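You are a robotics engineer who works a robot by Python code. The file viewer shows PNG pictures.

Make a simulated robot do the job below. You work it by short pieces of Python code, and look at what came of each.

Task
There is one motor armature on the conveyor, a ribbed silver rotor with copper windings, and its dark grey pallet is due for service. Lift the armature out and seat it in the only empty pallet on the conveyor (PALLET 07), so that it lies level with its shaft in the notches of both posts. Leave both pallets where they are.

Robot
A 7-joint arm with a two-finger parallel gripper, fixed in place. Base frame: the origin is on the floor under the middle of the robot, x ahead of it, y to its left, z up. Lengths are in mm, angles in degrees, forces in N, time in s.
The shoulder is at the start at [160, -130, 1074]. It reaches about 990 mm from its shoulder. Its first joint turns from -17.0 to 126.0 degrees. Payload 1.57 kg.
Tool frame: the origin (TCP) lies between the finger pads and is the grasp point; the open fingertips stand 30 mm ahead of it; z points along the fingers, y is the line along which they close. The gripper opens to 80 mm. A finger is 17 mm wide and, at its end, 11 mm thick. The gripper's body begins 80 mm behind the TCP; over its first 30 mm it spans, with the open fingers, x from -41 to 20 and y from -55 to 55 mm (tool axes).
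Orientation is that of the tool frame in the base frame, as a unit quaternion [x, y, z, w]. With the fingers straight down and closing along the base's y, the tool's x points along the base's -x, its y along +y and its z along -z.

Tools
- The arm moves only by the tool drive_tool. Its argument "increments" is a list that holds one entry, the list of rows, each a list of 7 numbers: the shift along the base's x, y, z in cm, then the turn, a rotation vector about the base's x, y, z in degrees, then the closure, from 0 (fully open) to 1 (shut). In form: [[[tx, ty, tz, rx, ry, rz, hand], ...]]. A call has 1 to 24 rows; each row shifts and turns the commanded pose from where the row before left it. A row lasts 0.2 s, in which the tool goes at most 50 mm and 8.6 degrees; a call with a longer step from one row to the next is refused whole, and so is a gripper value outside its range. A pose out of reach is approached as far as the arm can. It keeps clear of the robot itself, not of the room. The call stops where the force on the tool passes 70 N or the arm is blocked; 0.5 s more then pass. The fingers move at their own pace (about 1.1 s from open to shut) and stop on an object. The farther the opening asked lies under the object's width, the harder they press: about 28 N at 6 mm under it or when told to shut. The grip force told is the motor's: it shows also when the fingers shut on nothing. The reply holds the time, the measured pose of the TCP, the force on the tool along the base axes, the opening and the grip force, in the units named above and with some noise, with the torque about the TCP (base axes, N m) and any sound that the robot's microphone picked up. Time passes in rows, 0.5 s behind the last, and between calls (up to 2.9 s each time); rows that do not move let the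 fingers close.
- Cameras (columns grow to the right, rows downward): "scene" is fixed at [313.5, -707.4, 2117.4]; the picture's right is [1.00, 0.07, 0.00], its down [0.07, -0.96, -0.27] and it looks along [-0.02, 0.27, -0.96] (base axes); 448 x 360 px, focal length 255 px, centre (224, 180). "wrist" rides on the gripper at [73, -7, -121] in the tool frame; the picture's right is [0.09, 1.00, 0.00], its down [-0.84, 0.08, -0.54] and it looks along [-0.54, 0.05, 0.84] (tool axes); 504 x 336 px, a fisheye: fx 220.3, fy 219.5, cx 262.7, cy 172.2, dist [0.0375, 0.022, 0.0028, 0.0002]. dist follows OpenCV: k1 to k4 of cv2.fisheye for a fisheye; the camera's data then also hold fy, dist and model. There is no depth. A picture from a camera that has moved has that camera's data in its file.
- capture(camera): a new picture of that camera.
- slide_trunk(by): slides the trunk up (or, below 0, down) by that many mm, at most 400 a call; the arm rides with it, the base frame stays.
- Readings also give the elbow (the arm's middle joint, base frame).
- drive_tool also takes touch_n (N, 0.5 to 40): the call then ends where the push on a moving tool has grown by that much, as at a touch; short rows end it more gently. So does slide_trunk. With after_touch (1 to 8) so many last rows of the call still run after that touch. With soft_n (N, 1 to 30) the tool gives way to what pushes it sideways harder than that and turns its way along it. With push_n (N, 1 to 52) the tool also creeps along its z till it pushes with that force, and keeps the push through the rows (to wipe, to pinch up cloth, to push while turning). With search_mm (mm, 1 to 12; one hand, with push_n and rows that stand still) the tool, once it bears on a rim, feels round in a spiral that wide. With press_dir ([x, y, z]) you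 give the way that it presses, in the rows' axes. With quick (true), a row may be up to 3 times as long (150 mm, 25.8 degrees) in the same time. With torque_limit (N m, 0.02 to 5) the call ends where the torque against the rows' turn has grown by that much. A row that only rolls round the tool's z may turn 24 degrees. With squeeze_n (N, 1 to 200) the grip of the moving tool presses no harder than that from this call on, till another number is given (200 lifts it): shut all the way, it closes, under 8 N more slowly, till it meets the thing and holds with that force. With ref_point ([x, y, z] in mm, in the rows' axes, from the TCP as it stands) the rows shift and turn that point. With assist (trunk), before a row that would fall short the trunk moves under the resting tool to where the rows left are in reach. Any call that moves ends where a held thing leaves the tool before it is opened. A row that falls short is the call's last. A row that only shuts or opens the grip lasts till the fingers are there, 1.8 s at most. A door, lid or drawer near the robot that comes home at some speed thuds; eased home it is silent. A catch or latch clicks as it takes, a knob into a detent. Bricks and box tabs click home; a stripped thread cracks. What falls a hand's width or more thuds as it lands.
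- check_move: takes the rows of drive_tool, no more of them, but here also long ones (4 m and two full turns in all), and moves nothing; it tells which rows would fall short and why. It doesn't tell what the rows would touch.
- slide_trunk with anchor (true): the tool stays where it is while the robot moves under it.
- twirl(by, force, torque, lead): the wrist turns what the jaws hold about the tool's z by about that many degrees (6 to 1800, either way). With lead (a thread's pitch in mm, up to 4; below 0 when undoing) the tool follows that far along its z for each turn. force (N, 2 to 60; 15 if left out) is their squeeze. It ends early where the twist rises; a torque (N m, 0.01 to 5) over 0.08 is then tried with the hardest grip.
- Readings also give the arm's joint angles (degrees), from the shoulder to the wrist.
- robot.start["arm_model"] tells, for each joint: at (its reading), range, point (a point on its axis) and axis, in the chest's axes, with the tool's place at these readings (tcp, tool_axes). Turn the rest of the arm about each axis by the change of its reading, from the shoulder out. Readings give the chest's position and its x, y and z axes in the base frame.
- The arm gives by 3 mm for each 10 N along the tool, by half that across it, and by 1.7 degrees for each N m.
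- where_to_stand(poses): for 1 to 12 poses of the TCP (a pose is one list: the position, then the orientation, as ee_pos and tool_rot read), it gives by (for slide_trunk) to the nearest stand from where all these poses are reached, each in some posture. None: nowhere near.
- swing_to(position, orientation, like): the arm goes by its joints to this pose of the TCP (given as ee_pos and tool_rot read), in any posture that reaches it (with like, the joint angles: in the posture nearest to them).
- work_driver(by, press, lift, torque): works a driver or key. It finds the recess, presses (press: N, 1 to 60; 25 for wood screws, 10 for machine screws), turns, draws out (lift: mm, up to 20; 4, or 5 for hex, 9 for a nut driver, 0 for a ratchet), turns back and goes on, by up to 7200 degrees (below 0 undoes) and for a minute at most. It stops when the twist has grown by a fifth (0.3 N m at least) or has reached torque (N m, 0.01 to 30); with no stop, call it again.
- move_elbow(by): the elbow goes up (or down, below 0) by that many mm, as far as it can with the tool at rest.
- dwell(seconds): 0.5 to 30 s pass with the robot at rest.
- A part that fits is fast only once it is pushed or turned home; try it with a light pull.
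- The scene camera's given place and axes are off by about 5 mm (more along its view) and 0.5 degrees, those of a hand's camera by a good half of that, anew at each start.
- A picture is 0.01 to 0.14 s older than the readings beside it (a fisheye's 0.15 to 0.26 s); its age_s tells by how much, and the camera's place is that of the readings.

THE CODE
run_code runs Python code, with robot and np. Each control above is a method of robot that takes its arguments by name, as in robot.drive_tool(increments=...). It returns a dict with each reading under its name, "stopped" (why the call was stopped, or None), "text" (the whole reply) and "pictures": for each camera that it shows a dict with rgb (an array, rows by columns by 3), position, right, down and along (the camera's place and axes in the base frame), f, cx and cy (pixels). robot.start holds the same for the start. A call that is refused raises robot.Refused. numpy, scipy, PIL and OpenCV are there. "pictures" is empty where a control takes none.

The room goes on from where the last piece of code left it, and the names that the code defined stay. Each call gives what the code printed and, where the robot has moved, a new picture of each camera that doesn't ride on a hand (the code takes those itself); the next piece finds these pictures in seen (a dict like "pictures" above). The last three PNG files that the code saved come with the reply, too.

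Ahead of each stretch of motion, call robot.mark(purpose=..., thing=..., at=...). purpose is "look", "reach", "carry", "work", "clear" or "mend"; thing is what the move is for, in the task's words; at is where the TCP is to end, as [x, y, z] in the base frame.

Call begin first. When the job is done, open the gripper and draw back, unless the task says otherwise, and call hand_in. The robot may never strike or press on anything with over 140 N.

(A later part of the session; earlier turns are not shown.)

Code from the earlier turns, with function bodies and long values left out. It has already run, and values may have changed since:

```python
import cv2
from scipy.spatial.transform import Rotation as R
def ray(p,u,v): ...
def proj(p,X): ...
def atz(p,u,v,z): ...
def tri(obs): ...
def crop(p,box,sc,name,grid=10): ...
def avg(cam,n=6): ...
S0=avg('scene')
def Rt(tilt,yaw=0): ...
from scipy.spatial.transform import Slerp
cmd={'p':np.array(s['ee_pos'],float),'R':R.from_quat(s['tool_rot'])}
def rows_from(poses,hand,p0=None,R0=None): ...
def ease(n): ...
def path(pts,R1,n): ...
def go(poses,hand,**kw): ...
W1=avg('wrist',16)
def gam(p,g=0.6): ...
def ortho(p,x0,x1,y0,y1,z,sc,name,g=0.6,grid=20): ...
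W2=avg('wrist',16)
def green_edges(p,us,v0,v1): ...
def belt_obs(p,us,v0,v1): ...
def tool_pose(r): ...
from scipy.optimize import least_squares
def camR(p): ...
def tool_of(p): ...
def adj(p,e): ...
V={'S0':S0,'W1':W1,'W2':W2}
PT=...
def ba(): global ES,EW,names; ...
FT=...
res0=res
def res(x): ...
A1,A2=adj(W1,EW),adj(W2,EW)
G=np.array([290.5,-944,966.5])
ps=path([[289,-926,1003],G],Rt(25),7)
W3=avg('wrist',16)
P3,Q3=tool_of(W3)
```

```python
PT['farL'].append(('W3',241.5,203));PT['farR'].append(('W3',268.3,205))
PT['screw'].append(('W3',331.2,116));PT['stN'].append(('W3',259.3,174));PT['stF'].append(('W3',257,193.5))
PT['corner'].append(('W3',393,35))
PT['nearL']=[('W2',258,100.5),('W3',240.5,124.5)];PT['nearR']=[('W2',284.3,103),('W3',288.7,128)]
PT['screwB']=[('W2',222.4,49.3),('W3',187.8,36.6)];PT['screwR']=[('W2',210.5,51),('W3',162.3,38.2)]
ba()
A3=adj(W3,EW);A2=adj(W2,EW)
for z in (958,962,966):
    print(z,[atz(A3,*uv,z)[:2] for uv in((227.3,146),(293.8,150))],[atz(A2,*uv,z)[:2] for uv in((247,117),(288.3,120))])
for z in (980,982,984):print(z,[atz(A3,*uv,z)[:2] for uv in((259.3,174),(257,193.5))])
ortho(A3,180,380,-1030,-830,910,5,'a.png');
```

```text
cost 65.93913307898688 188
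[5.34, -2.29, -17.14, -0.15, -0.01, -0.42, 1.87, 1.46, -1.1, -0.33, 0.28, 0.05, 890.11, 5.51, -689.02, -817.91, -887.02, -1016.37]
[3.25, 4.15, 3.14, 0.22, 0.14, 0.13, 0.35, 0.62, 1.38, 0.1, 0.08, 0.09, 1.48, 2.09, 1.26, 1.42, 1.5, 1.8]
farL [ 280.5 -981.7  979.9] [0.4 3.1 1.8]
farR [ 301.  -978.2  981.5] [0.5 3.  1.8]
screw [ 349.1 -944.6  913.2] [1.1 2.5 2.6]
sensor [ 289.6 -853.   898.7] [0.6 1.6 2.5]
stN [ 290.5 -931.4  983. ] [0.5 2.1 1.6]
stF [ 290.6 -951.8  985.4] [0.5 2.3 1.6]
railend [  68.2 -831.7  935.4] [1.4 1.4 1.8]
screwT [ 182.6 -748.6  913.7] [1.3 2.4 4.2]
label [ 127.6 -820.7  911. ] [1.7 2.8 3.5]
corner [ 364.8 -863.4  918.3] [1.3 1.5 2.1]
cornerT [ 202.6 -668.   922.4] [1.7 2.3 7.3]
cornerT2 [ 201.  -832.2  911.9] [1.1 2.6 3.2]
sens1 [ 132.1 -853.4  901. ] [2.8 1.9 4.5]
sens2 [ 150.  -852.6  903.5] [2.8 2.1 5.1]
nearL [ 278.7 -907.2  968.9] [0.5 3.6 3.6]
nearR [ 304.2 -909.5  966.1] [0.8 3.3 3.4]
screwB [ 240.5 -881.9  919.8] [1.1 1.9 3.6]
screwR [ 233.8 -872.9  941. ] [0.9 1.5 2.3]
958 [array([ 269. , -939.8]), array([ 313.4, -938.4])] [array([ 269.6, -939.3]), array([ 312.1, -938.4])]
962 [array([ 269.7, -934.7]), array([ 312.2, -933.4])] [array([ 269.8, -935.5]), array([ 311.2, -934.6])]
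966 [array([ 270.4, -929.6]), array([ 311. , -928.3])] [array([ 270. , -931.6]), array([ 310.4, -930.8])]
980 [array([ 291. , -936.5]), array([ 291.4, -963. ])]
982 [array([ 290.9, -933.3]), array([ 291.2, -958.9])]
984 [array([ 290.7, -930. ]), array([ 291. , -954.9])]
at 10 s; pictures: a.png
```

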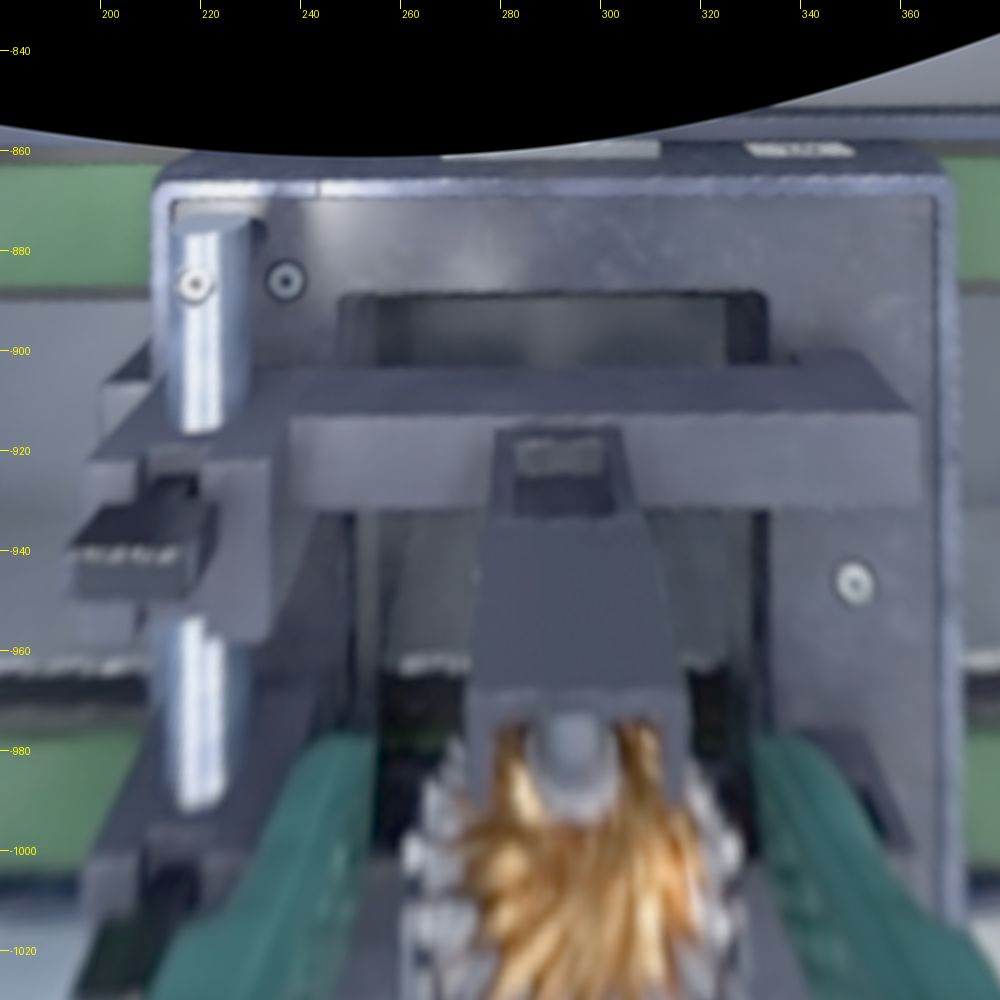

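```python
r=robot.drive_tool(increments=[[[0,0,0,0,0,0,1]]]);print(r['text'])
W4=avg('wrist',16)
P4,Q4=tool_of(W4);print(P4,(Q4*Rt(25).inv()).as_rotvec(degrees=True).round(2).tolist())
crop(W4,(0,0,504,336),3,'w.png',20)
crop(gam(W4),(190,90,340,230),8,'a.png')
```

```text
time: 11.1
ee_pos: [290.2, -942.9, 967.1]
tool_rot: [0.691, 0.69, -0.152, 0.152]
ft_force: [-2.8, -0.8, 0.2]
mean force: [-1.55, -0.11, 0.12]
ft_torque: [-0.03, 0.03, -0.02]
opening: 36.3
finger_force: 28.1
joint angles: [72.1, 63.4, -22.4, 43.1, 19.2, 51.4, 3.1]
elbow: [259.4, -494.7, 1217.9]
joints allow a turn about the tool's z of: [180.0, -190.0]
trunk travel left (down, up): [-649.0, 141.0]
chest position: [161.4, -0.9, 1074.6]
chest axes: [[1.0, 0.0, -0.0002], [0.0, 1.0, 0.0008], [0.0002, -0.0008, 1.0]]
[ 289.9 -941.3  968. ] [0.19, 0.01, -0.1]
at 11 s; pictures: scene, w.png, a.png
```

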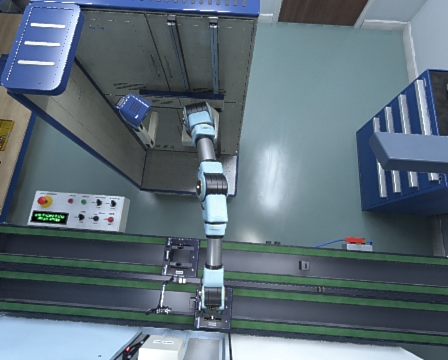

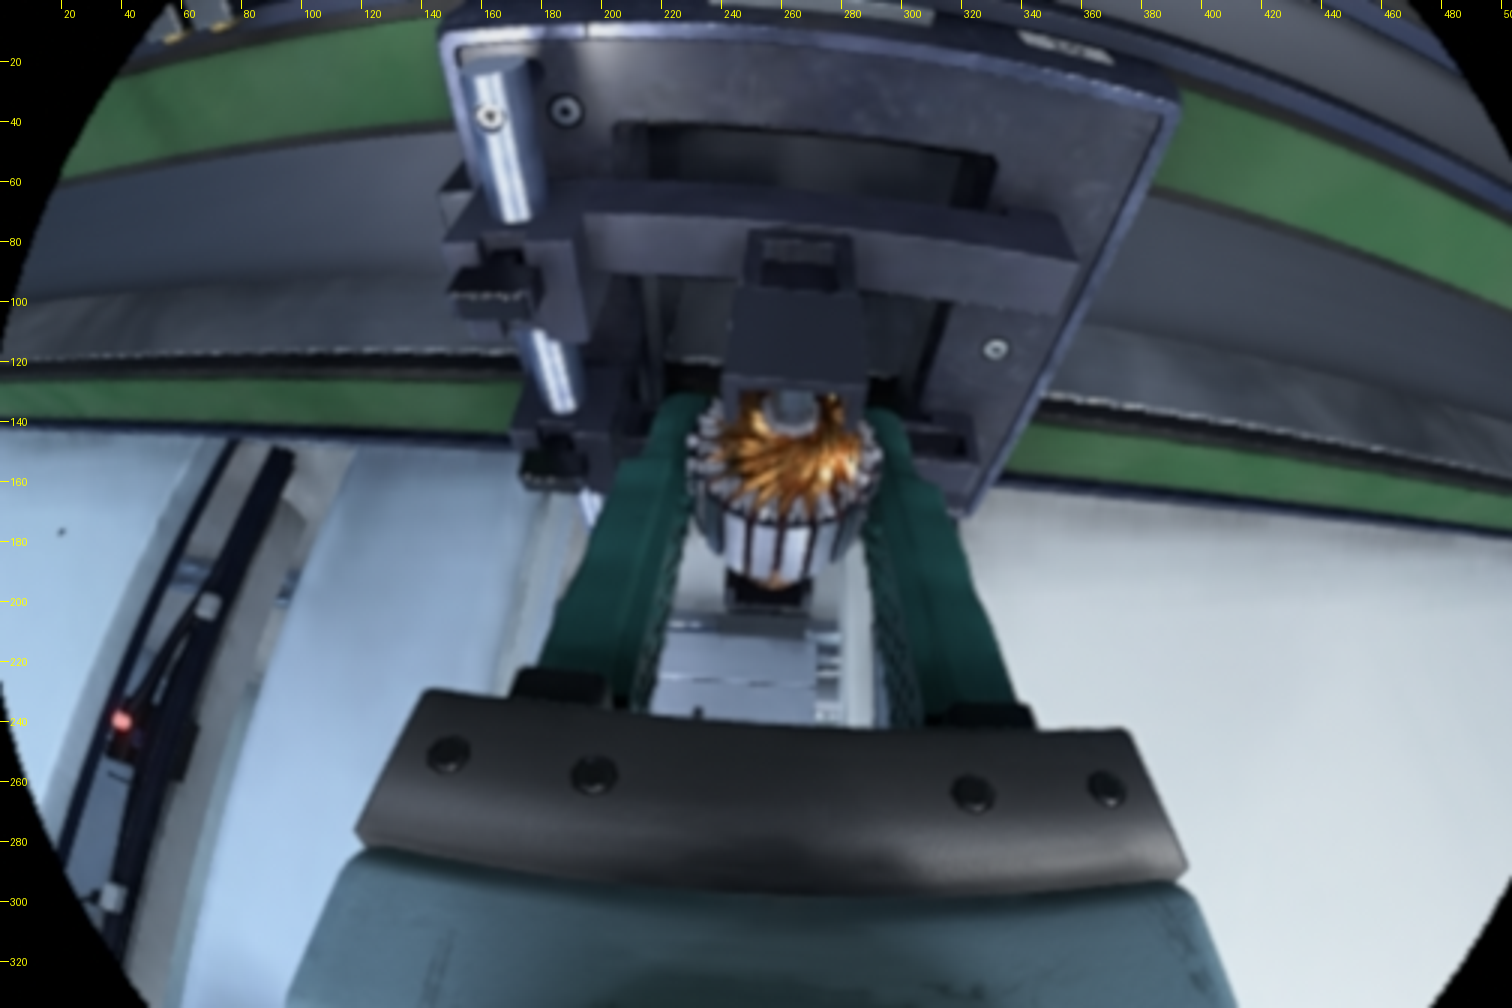

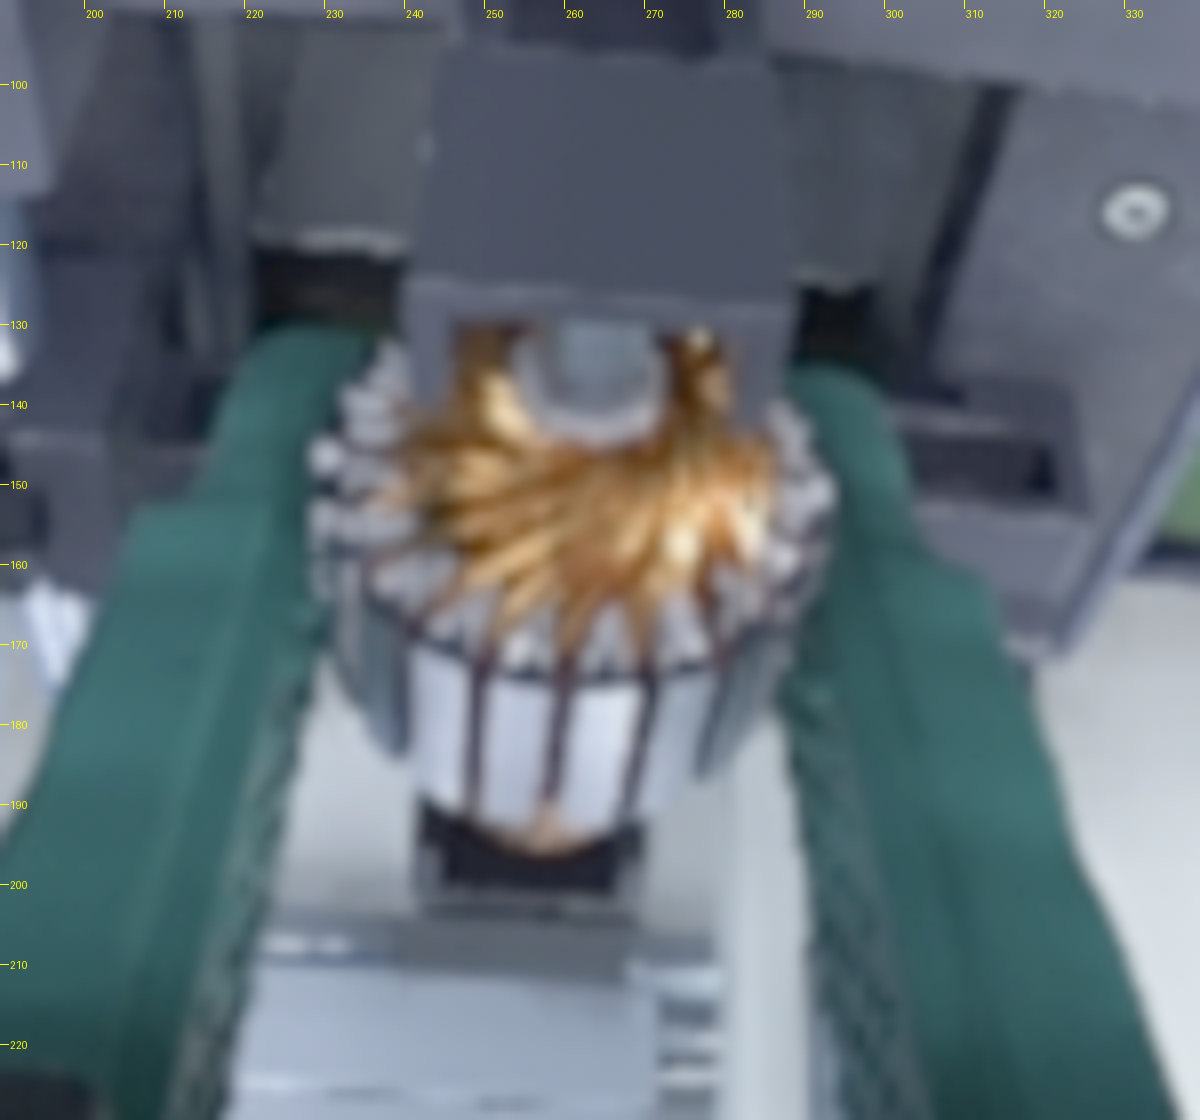

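```python
robot.mark(purpose='carry',thing='motor armature',at=[121,-744,967])
ps=[(G+[0,0,h],Rt(25)) for h in(3,8,14,20,24)]
r=go(ps,1,touch_n=15)
W5=avg('wrist',16)
P5,Q5=tool_of(W5);print(P5,(Q5*Rt(25).inv()).as_rotvec(degrees=True).round(2).tolist())
crop(W5,(0,0,504,336),3,'w.png',20)
crop(gam(W5),(190,70,340,210),8,'a.png')
```

```text
time: 12.7
ee_pos: [290.5, -942.0, 989.3]
tool_rot: [0.691, 0.69, -0.152, 0.152]
ft_force: [-0.8, -0.1, -0.7]
ft_torque: [-0.01, -0.02, 0.03]
opening: 36.3
finger_force: 28.2
joint angles: [72.3, 62.5, -22.6, 41.2, 18.8, 54.2, 3.5]
elbow: [260.9, -490.7, 1229.2]
joints allow a turn about the tool's z of: [180.0, -190.0]
trunk travel left (down, up): [-649.0, 141.0]
chest position: [161.6, -1.0, 1074.6]
chest axes: [[1.0, 0.0, -0.0003], [0.0, 1.0, 0.0008], [0.0003, -0.0008, 1.0]]
[ 291.  -942.3  990.3] [0.08, 0.05, -0.02]
at 13 s; pictures: scene, w.png, a.png
```

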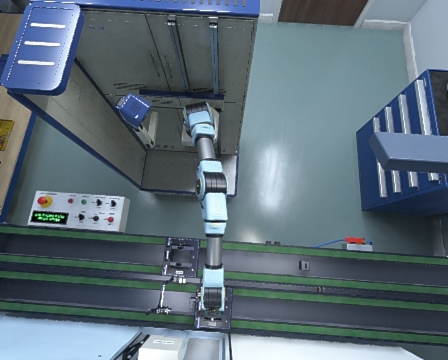

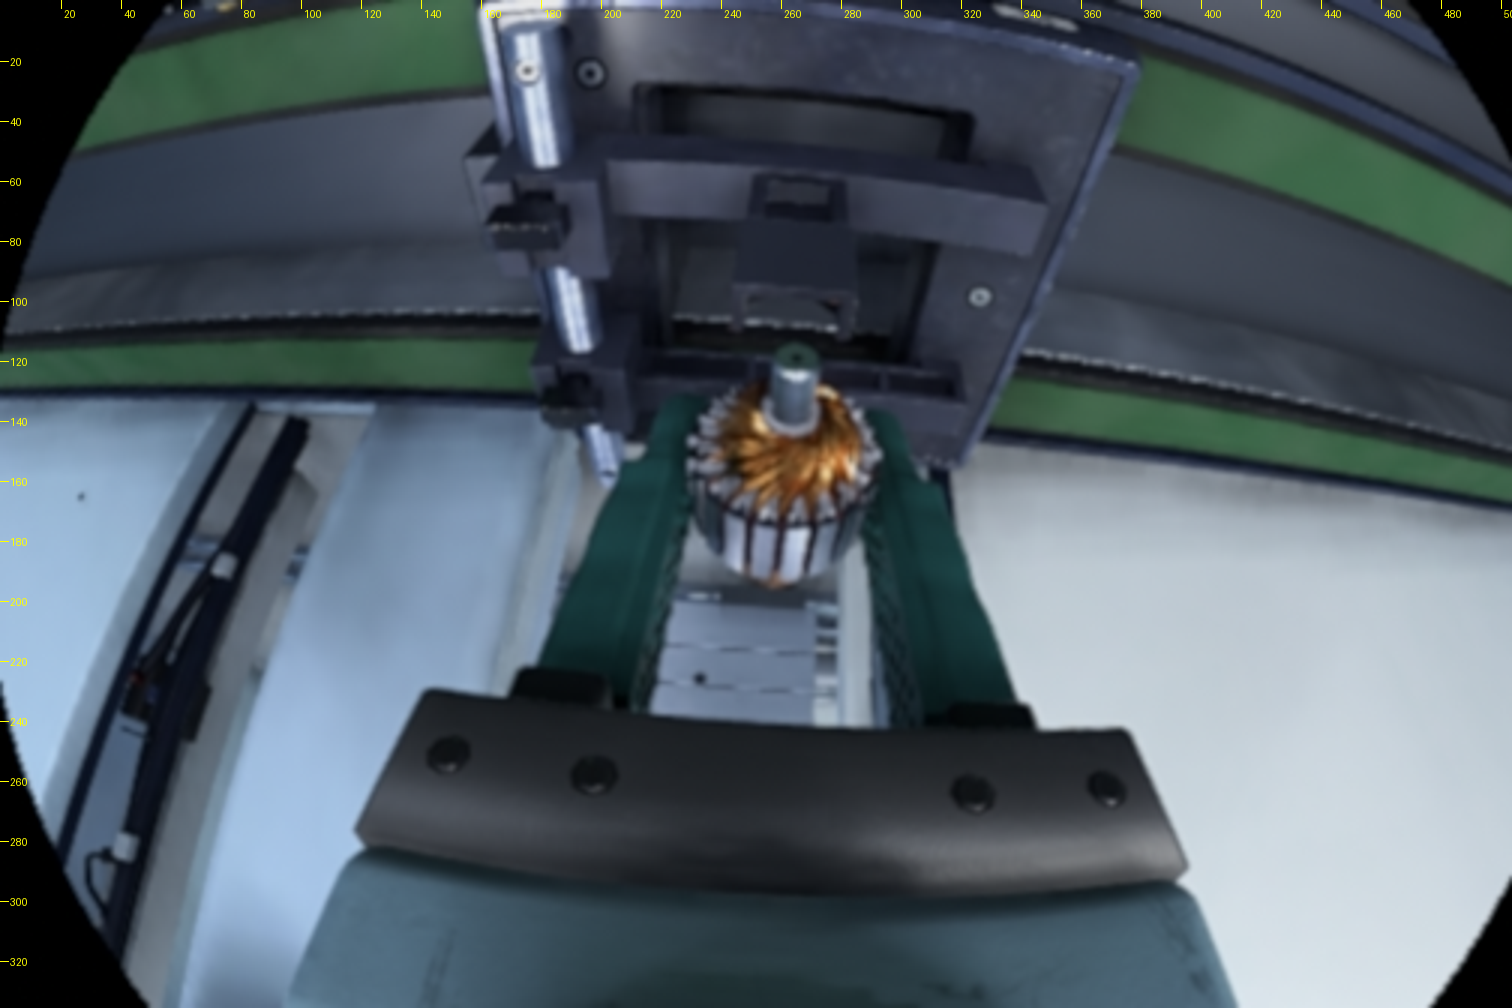

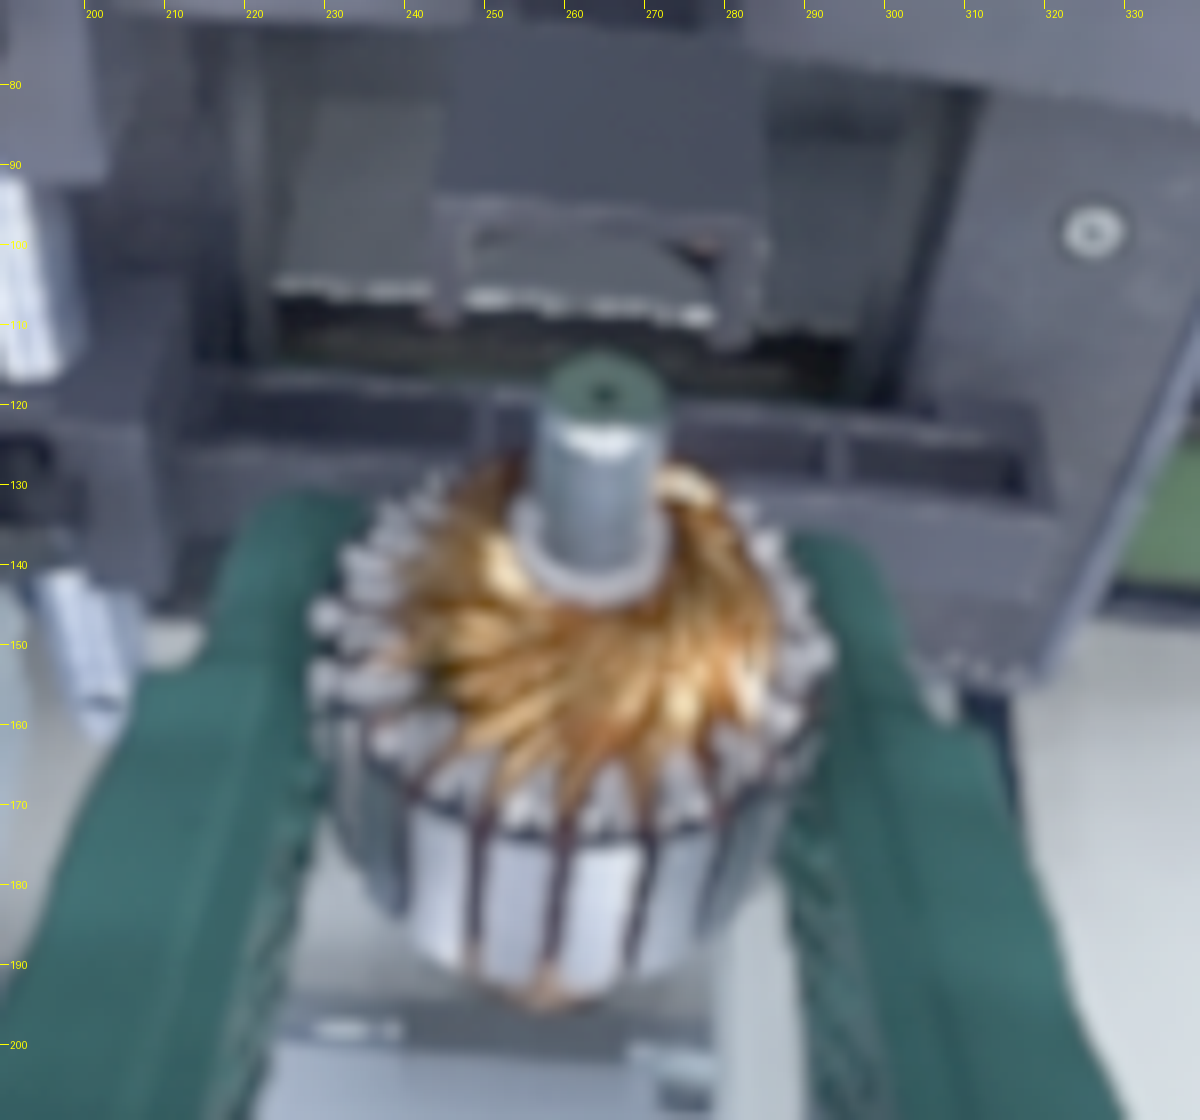

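```python
def bez(ctrl,n,R1):
    from math import comb
    C=np.array([cmd['p']]+[np.array(c,float) for c in ctrl]);k=len(C)-1
    tt=np.linspace(0,1,400);B=sum(comb(k,i)*((1-tt)**(k-i)*tt**i)[:,None]*C[i] for i in range(k+1))
    L=np.r_[0,np.cumsum(np.linalg.norm(np.diff(B,axis=0),axis=1))];L/=L[-1];sl=Slerp([0,1],R.concatenate([cmd['R'],R1]))
    return [(np.array([np.interp(t,L,B[:,j]) for j in range(3)]),sl(min(t,1))) for t in ease(n)]
H=np.array([121,-744,991.5])
ps=bez([[290.5,-944,1045],[290,-930,1045],[250,-765,1035],[125,-744,1045],[121,-744,1045],H],15,Rt(25))
for p_,_ in ps:print(p_)
robot.mark(purpose='carry',thing='motor armature',at=[121,-744,967])
r=go(ps,1)
W6=avg('wrist',16)
P6,Q6=tool_of(W6);print(P6,(Q6*Rt(25).inv()).as_rotvec(degrees=True).round(2).tolist())
crop(W6,(0,0,504,336),3,'w.png',20)
crop(gam(W6),(190,70,340,210),8,'a.png')
```

```text
[ 290.5 -943.6 1000.9]
[ 289.7 -939.9 1015.7]
[ 285.5 -926.  1028.3]
[ 277.4 -905.5 1034.6]
[ 266.2 -882.7 1037.7]
[ 252.3 -858.9 1039.3]
[ 236.  -835.3 1040. ]
[ 217.6 -812.8 1040.2]
[ 197.6 -792.2 1039.9]
[ 176.7 -774.3 1038.8]
[ 155.8 -759.7 1036.4]
[ 136.2 -749.3 1030.6]
[ 123.7 -744.6 1017. ]
[ 121.2 -744.  1001.9]
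[ 121.  -744.   991.5]
time: 16.1
ee_pos: [121.0, -743.9, 992.8]
tool_rot: [0.692, 0.689, -0.152, 0.152]
ft_force: [0.2, 0.3, -1.8]
ft_torque: [-0.04, 0.02, -0.03]
opening: 36.3
finger_force: 27.8
joint angles: [81.0, 29.7, -17.5, 103.3, 25.1, 25.1, -24.9]
elbow: [182.7, -360.6, 1402.8]
joints allow a turn about the tool's z of: [230.0, -200.0]
trunk travel left (down, up): [-649.0, 141.0]
chest position: [161.4, -0.7, 1075.1]
chest axes: [[1.0, 0.0, -0.0002], [0.0, 1.0, 0.0006], [0.0002, -0.0006, 1.0]]
[ 120.2 -742.9  993.2] [0.11, 0.1, -0.16]
at 16 s; pictures: scene, w.png, a.png
```

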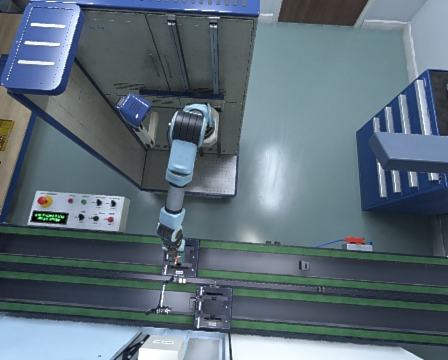

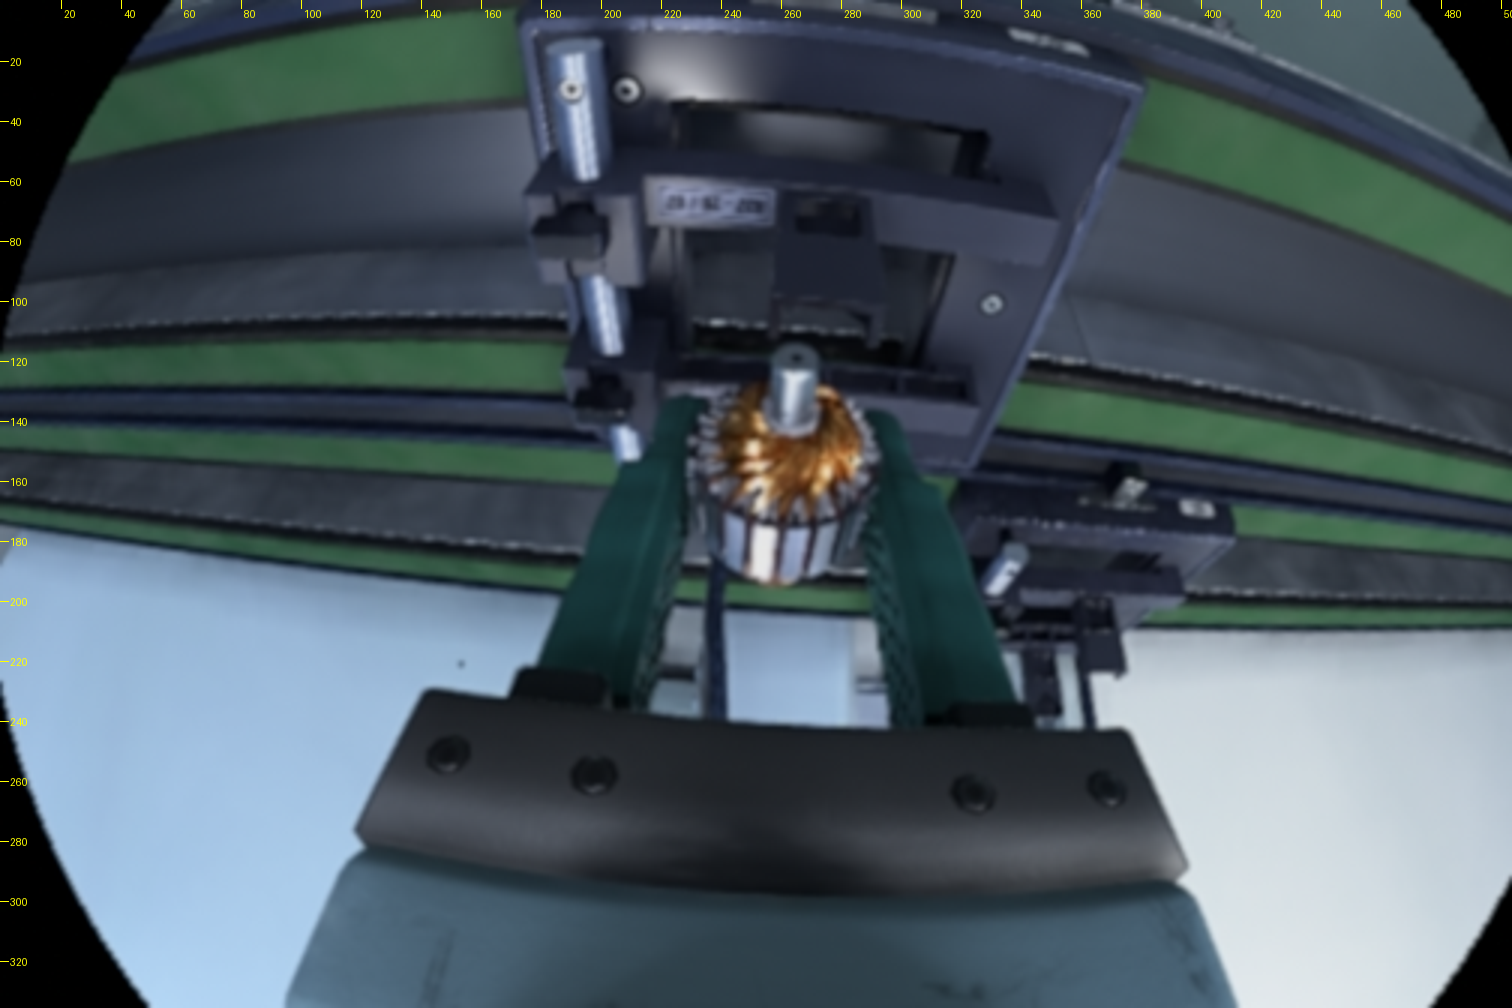

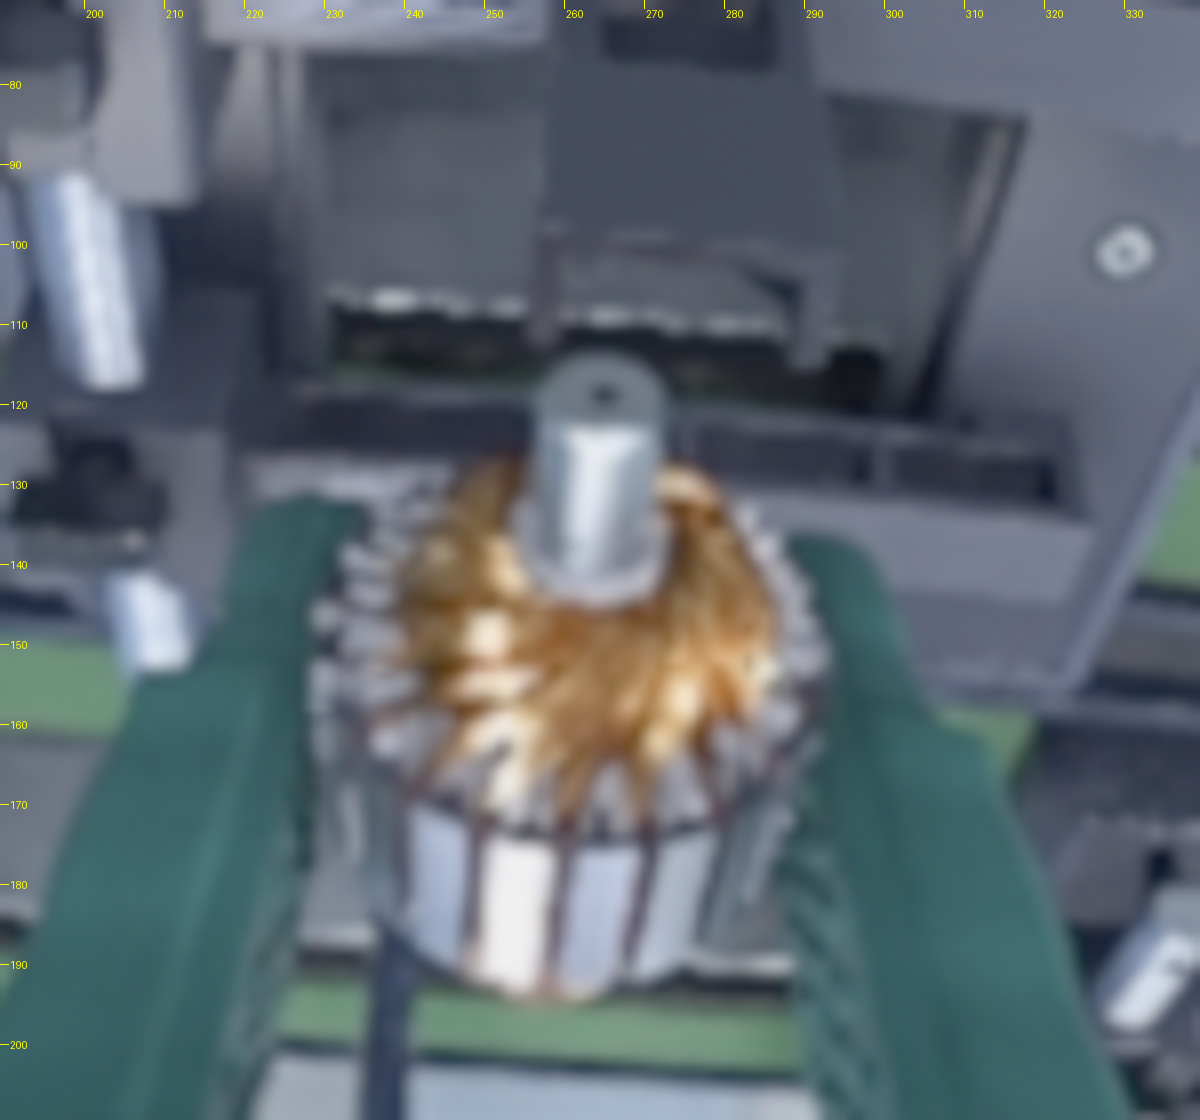

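```python
W6=avg('wrist',30)
def enh(p,lo=25,hi=130):
    return (np.clip((p['rgb'].astype(float)-lo)/(hi-lo),0,1)**0.8*255).astype(np.uint8)
def dark(p,u,v,r=2.2):
    g=cv2.resize(p['rgb'].astype(np.float32).mean(2),None,fx=10,fy=10,interpolation=cv2.INTER_CUBIC)
    g=cv2.GaussianBlur(g,(0,0),6)-cv2.GaussianBlur(g,(0,0),14)
    U,Vv=int((u+.5)*10),int((v+.5)*10);k=int(r*10);s_=g[Vv-k:Vv+k,U-k:U+k];j,i=np.unravel_index(s_.argmin(),s_.shape)
    return round((U-k+i+.5)/10-.5,2),round((Vv-k+j+.5)/10-.5,2)
SC={}
for n,p,l in(('W4',W4,[(331.4,116),(188.2,36.6),(163,38.2)]),('W5',W5,[(326,98.5),(196.5,24),(175.3,23)]),('W6',W6,[(330,101),(208.7,29.5),(190.2,29.2)])):
    SC[n]=[dark(p,*q,1.5) for q in l];print(n,SC[n])
crop(enh(W5),(150,0,390,170),6,'a.png');crop(enh(W6),(150,0,390,170),6,'b.png');crop(enh(W4),(140,0,400,180),6,'c.png')
```

```text
W4 [(np.float64(331.55), np.float64(116.25)), (np.float64(188.05), np.float64(36.75)), (np.float64(162.95), np.float64(38.15))]
W5 [(np.float64(326.15), np.float64(98.75)), (np.float64(196.35), np.float64(24.05)), (np.float64(175.35), np.float64(23.05))]
W6 [(np.float64(330.15), np.float64(101.25)), (np.float64(208.25), np.float64(29.75)), (np.float64(190.15), np.float64(29.25))]
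at 16 s; pictures: a.png, b.png, c.png
```

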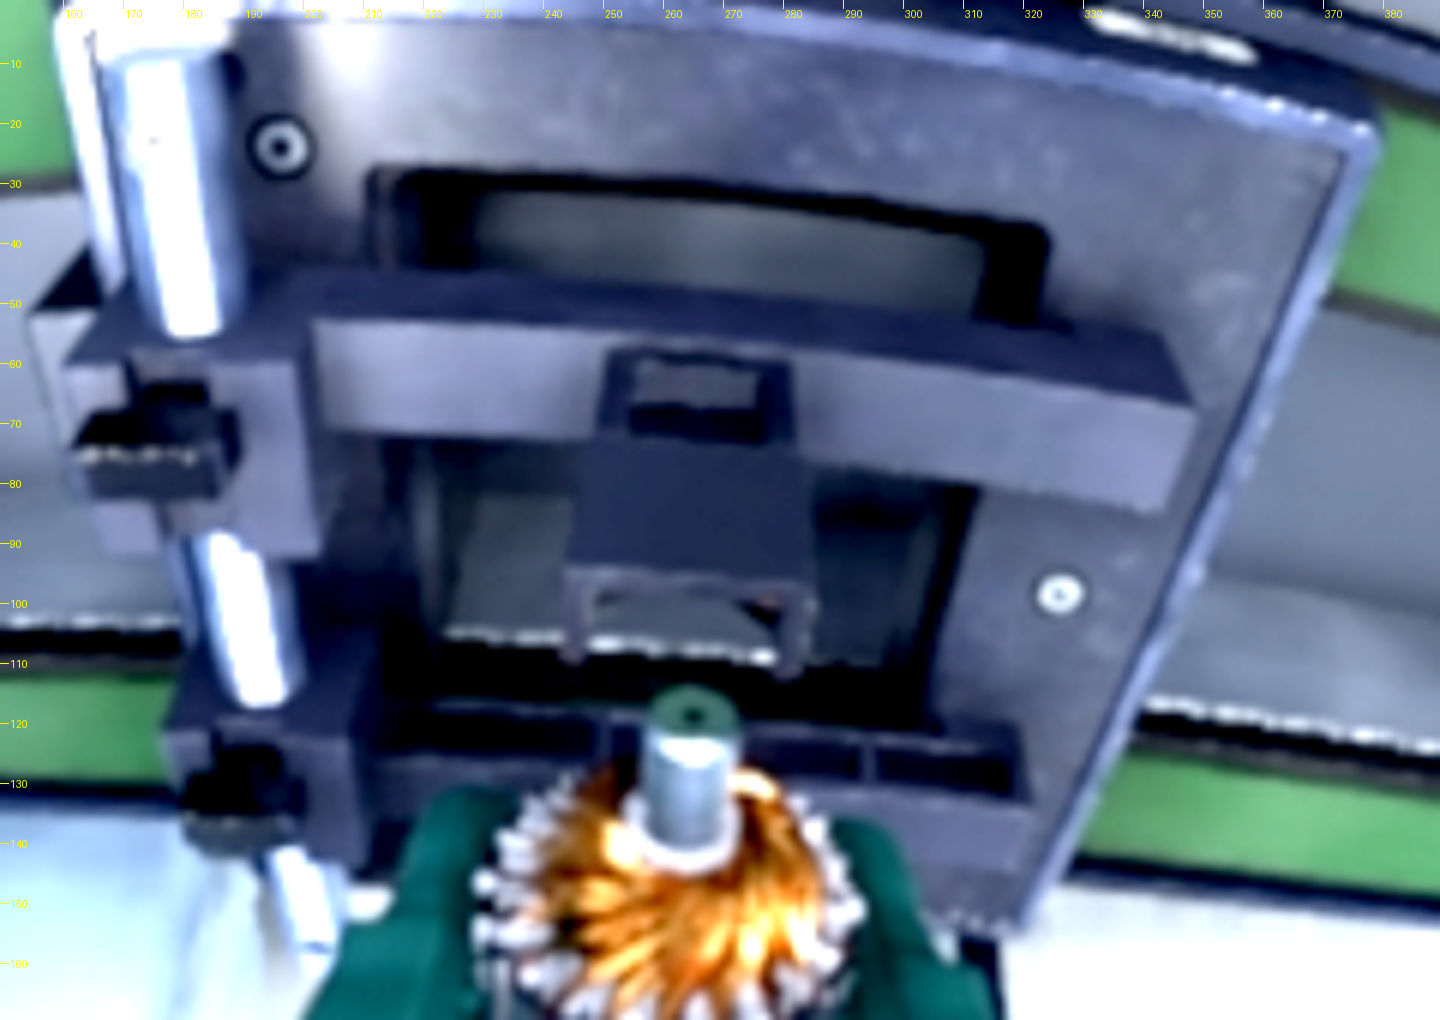

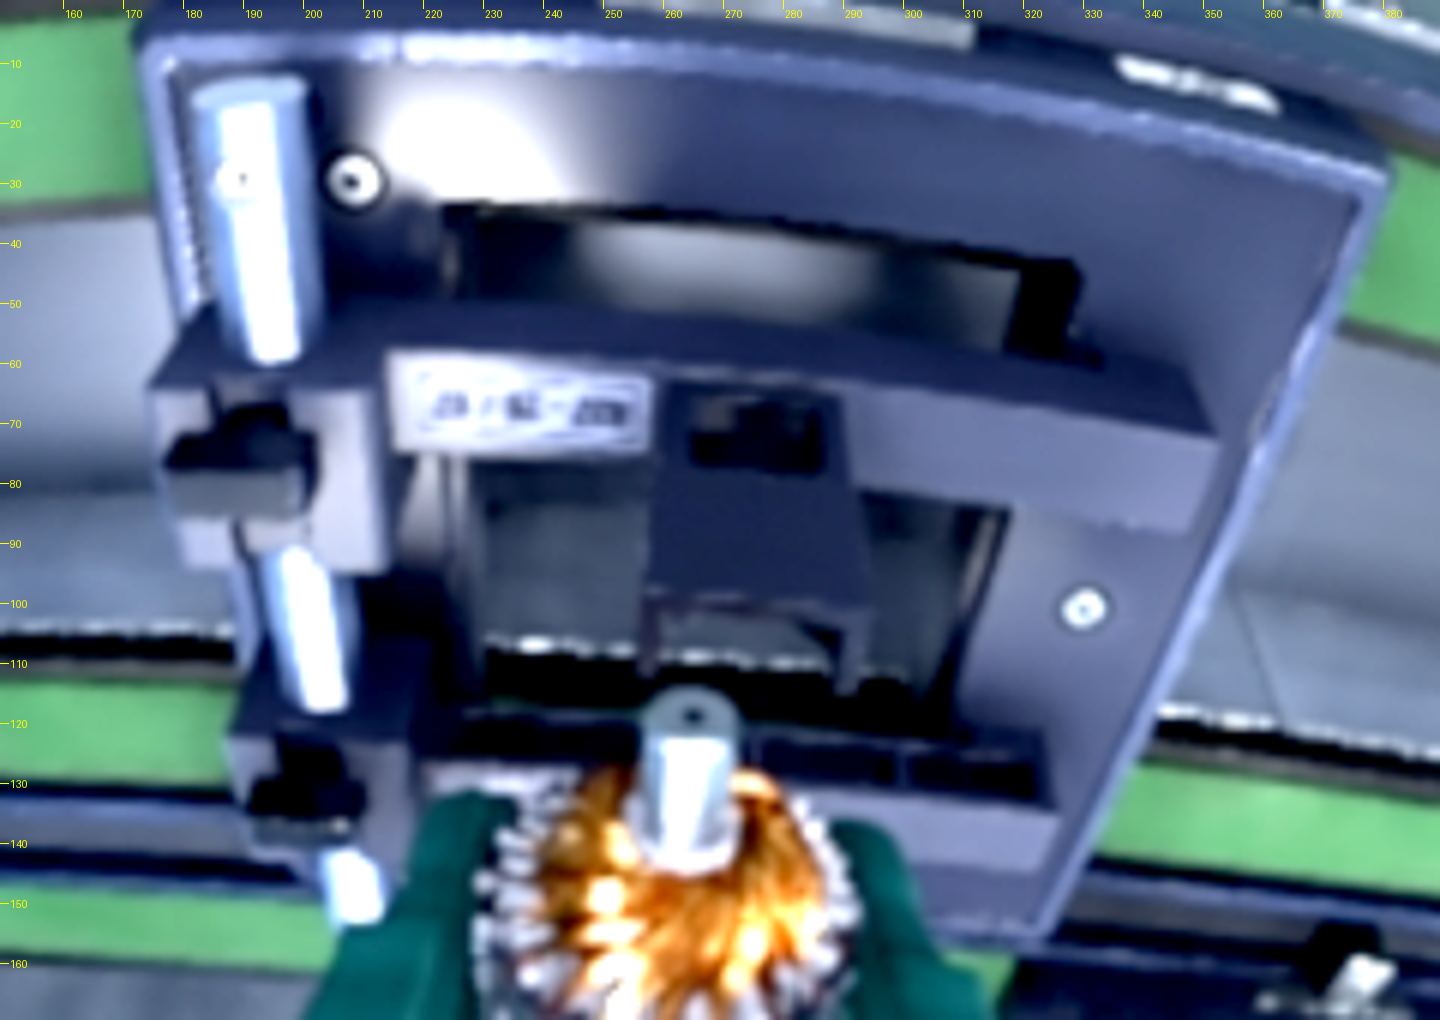

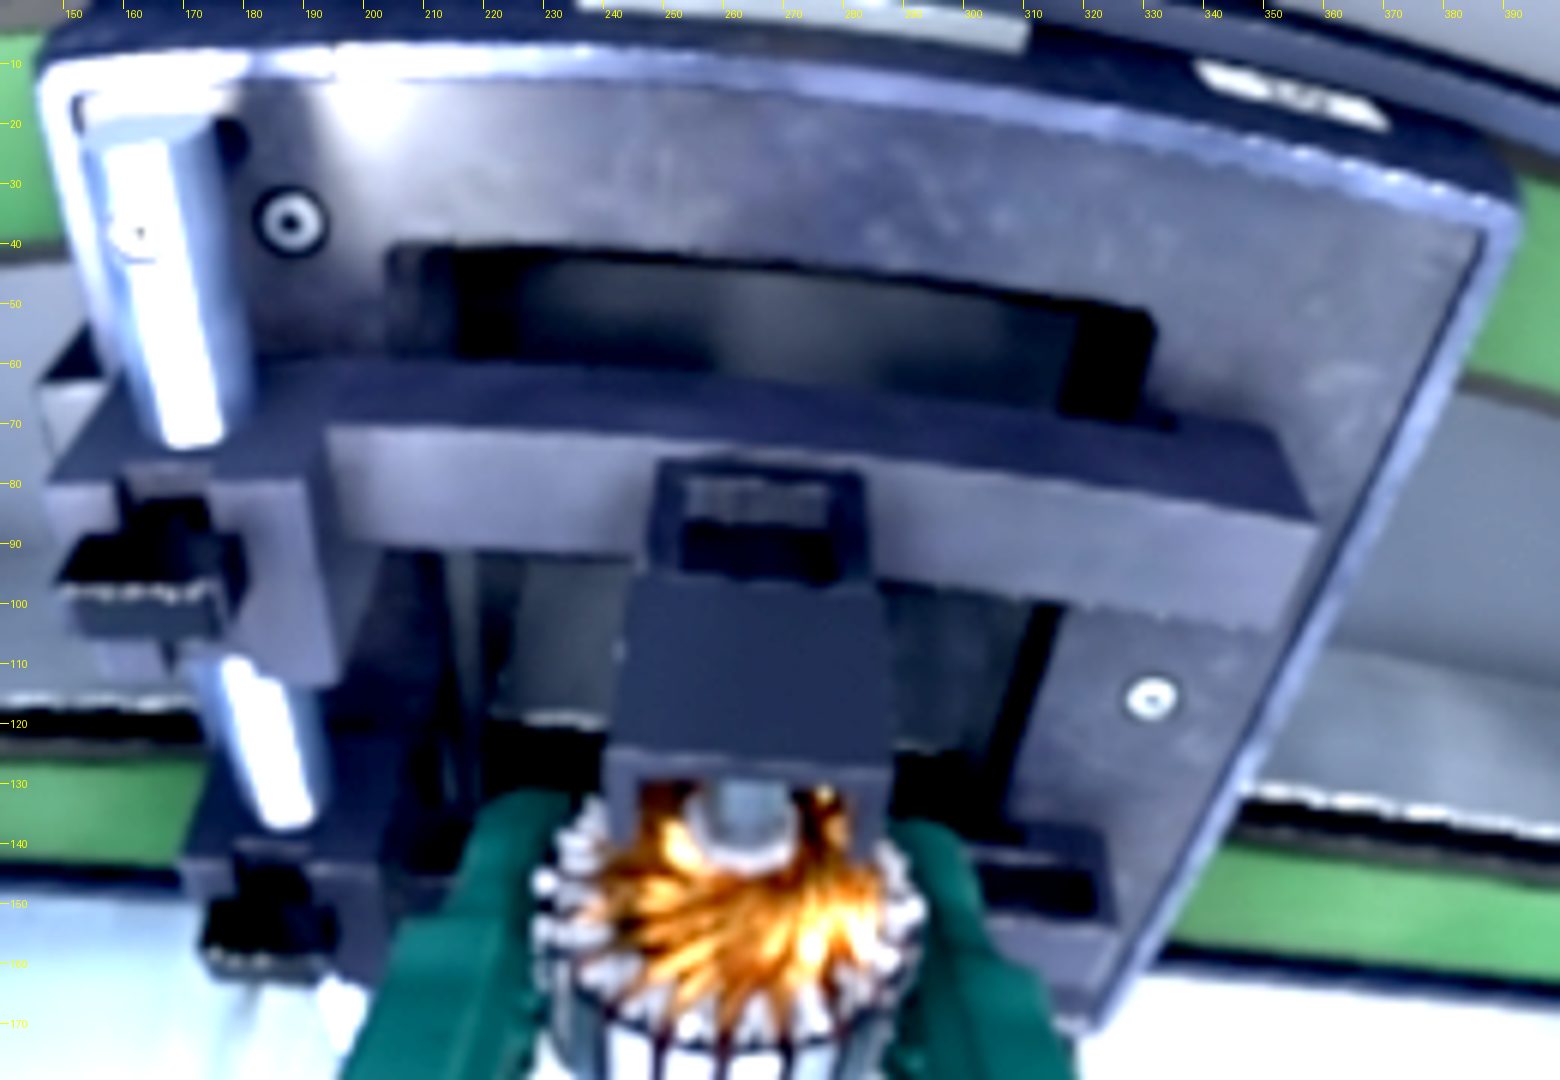

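```python
def cc(x0,q): return (x0+q[0]/6-.5,q[1]/6-.5)
raw={'barRN':((1316,524),(1196,408),(1217,438)),'barRF':((1280,630),(1163,511),(1187,533)),'barLN':((326,428),(312,320),(386,352)),
'c1RN':((304,482),(296,362),(372,390)),'c1RF':((335,683),(320,556),(387,572)),'c1LN':((47,486),(68,365),(151,388)),'fbarRN':((1117,928),(1033,803),(1058,814)),
'rim':((1483,232),(1345,152),(1360,203)),'win':((1157,313),(1050,226),(1081,261)),'c2LN':((183,857),(162,729),(227,738)),'palFR':((1095,1035),(1028,937),(1048,940))}
F={k:{'W4':cc(140,v[0]),'W5':cc(150,v[1]),'W6':cc(150,v[2])} for k,v in raw.items()}
F['postL']={'W4':(240.3,124.5),'W5':(243.7,93.5),'W6':(256.8,97.5),'W2':(258,100.5)}
F['postR']={'W4':(288.8,127.8),'W5':(285.3,96.5),'W6':(294.3,100.7),'W2':(284.3,103)}
F['tipL']={'W5':(245,110),'W6':(257.2,112.7)};F['tipR']={'W5':(280.8,113),'W6':(290.3,115.5)}
for i,(k,w2) in enumerate((('s0',(314.7,102.2)),('s1',(222.4,49.3)),('s2',(210.5,51)))):
    F[k]={n:SC[n][i] for n in SC};F[k]['W2']=w2
F['s0']['W1']=(201.3,100);F['s1']['W1']=(126.8,63.8);F['postL']['W1']=(132.3,92.8);F['postR']['W1']=(148.5,92.3)
F['barRN']['W1']=(195.7,77);F['barRF']['W1']=(196.5,86.7);F['fbarRN']['W1']=(200.3,122.3);F['barLN']['W1']=(127.2,79);F['tipL']['W1']=(135.2,101.7);F['tipR']['W1']=(149.5,101.7)
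F['farL']={'W4':(241.6,203),'W2':(253.8,159),'W1':(147.3,146.2)};F['farR']={'W4':(268.4,205),'W2':(272.3,159.8),'W1':(161.7,146.5)}
CV={n:adj(p,EW) for n,p in dict(W4=W4,W5=W5,W6=W6,W2=W2,W1=W1).items()}
TG={'W6','W1'};PRI={'W5':(.6,.12),'W6':(.01,.12),'W2':(1.5,.2),'W1':(1.5,.25)}
def mv(p,Rm,c,t):
    q=dict(p);q['position']=Rm.apply(p['position']-c)+c+t
    for k in('right','down','along'):q[k]=Rm.apply(p[k])
    return q
RAW=dict(W4=W4,W5=W5,W6=W6,W2=W2,W1=W1)
def solve(last):
    ns=list(PRI);fk=list(F);o=6+6*len(ns)
    TP={n:tool_of(RAW[n])[0] for n in ns}
    def cams(x):
        C={'W4':CV['W4']}
        for i,n in enumerate(ns):
            e=x[6+6*i:12+6*i];q=mv(CV[n],R.from_rotvec(e[3:],degrees=True),TP[n],e[:3])
            if n in TG:q=mv(q,R.from_rotvec(x[3:6],degrees=True),TP[last],P4-TP[last]+x[:3])
            C[n]=q
        return C
    def rs(x):
        C=cams(x);out=list(x[3:5]/.3)
        for i,n in enumerate(ns): out+=list(x[6+6*i:12+6*i]/np.repeat(PRI[n],3))
        for j,k in enumerate(fk):
            for n,uv in F[k].items(): out+=list((proj(C[n],x[o+3*j:o+3*j+3])-uv)/(.15 if k[0]=='s' and n not in('W1','W2') else .35))
        return np.array(out)
    x0=np.r_[-7,7,32,np.zeros(o-3)];C=cams(x0)
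    x0=np.r_[x0,np.concatenate([tri([(C[n],)+tuple(uv) for n,uv in F[k].items()])[0] for k in fk])]
    f=least_squares(rs,x0,loss='soft_l1');x=f.x;sd=np.sqrt(np.diag(np.linalg.inv(f.jac.T@f.jac)))
    print('cost',f.cost,len(f.fun),len(x));print('TCP minus seat',x[:6].round(2).tolist(),sd[:6].round(2).tolist())
    for i,n in enumerate(ns):print(n,x[6+6*i:12+6*i].round(2).tolist())
    C=cams(x);print('rot vs seated',(camR(C[last])*camR(C['W4']).inv()).as_rotvec(degrees=True).round(2).tolist())
    X={k:x[o+3*j:o+3*j+3] for j,k in enumerate(fk)}
    for k in fk:print(k,X[k],{n:(proj(C[n],X[k])-uv).round(1).tolist() for n,uv in F[k].items()})
    return x,C,X
x,C,X=solve('W6')
```

```text
cost 33.91350640469594 172 90
TCP minus seat [-6.09, 6.97, 29.05, 0.09, -0.02, -0.04] [0.19, 0.24, 0.46, 0.17, 0.16, 0.16]
W5 [-0.28, 1.26, 0.92, 0.03, -0.02, -0.04]
W6 [0.0, 0.0, 0.0, 0.05, 0.01, 0.03]
W2 [-0.3, 4.41, 1.58, -0.03, 0.0, -0.03]
W1 [-0.47, -0.38, -2.13, -0.15, -0.14, -0.13]
rot vs seated [0.06, 0.08, -0.06]
barRN [ 347.1 -894.8  936.8] {'W4': [-0.1, -0.1], 'W5': [-0.0, 0.0], 'W6': [0.1, 0.1], 'W1': [-0.0, -0.0]}
barRF [ 347.6 -908.4  938.5] {'W4': [-0.5, 0.1], 'W5': [0.4, -0.4], 'W6': [0.1, -0.0], 'W1': [-0.0, 0.4]}
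barLN [ 245.8 -897.3  934.2] {'W4': [0.1, -0.1], 'W5': [0.1, 0.5], 'W6': [-0.1, -0.1], 'W1': [-0.1, -0.3]}
c1RN [ 246.9 -895.9  945.9] {'W4': [0.0, -0.1], 'W5': [-0.2, 0.1], 'W6': [0.2, 0.0]}
c1RF [ 246.5 -922.7  945.6] {'W4': [0.6, 0.1], 'W5': [-0.4, -0.1], 'W6': [-0.1, -0.0]}
c1LN [ 221.9 -894.2  948.9] {'W4': [0.1, -0.0], 'W5': [-0.5, -0.1], 'W6': [0.2, 0.1]}
fbarRN [ 347.5 -965.9  936.7] {'W4': [0.2, -0.2], 'W5': [-0.1, 0.6], 'W6': [-0.1, -0.2], 'W1': [-0.1, 0.1]}
rim [ 363.6 -867.3  914.1] {'W4': [0.0, 0.1], 'W5': [0.1, 0.2], 'W6': [-0.2, -1.1]}
win [ 328.7 -882.2  921.1] {'W4': [-0.1, -0.1], 'W5': [0.0, -0.2], 'W6': [0.1, 0.6]}
c2LN [ 219.7 -955.   945.2] {'W4': [-0.3, -0.1], 'W5': [0.1, 0.3], 'W6': [0.1, -0.1]}
palFR [  368.7 -1028.8   913.6] {'W4': [1.6, -0.0], 'W5': [-0.2, 0.2], 'W6': [-0.2, -0.2]}
postL [ 279.  -895.7  979.6] {'W4': [0.3, -0.0], 'W5': [-0.1, -0.0], 'W6': [-0.3, -0.1], 'W2': [0.2, 0.2], 'W1': [-0.1, 0.1]}
postR [ 300.8 -895.7  979.2] {'W4': [-0.1, -0.0], 'W5': [-0.1, 0.1], 'W6': [0.6, -0.0], 'W2': [-0.1, -0.3], 'W1': [-0.0, 0.1]}
tipL [ 280.1 -907.4  979.6] {'W5': [0.0, 0.1], 'W6': [-0.1, 0.0], 'W1': [0.1, -0.4]}
tipR [ 300.1 -907.   979.9] {'W5': [-0.0, 0.0], 'W6': [-0.0, 0.2], 'W1': [0.1, -0.5]}
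s0 [ 346.7 -939.5  917.7] {'W4': [-0.0, 0.1], 'W5': [-0.0, -0.2], 'W6': [0.0, 0.0], 'W2': [0.1, -0.1], 'W1': [0.0, 0.1]}
s1 [ 238.9 -882.7  916.3] {'W4': [-0.0, -0.0], 'W5': [0.0, -0.0], 'W6': [0.0, 0.0], 'W2': [-0.2, 0.0], 'W1': [-0.0, 0.5]}
s2 [ 232.4 -873.2  938.5] {'W4': [-0.0, 0.0], 'W5': [0.1, -0.0], 'W6': [-0.1, -0.0], 'W2': [0.1, -0.2]}
farL [ 279.8 -977.4  981.6] {'W4': [-0.1, 0.2], 'W2': [-0.0, 0.0], 'W1': [0.5, -0.4]}
farR [ 300.5 -977.8  981.1] {'W4': [0.2, -0.4], 'W2': [-0.1, 0.5], 'W1': [-0.4, 0.1]}
at 16 s; pictures: none, as the robot has not moved
```

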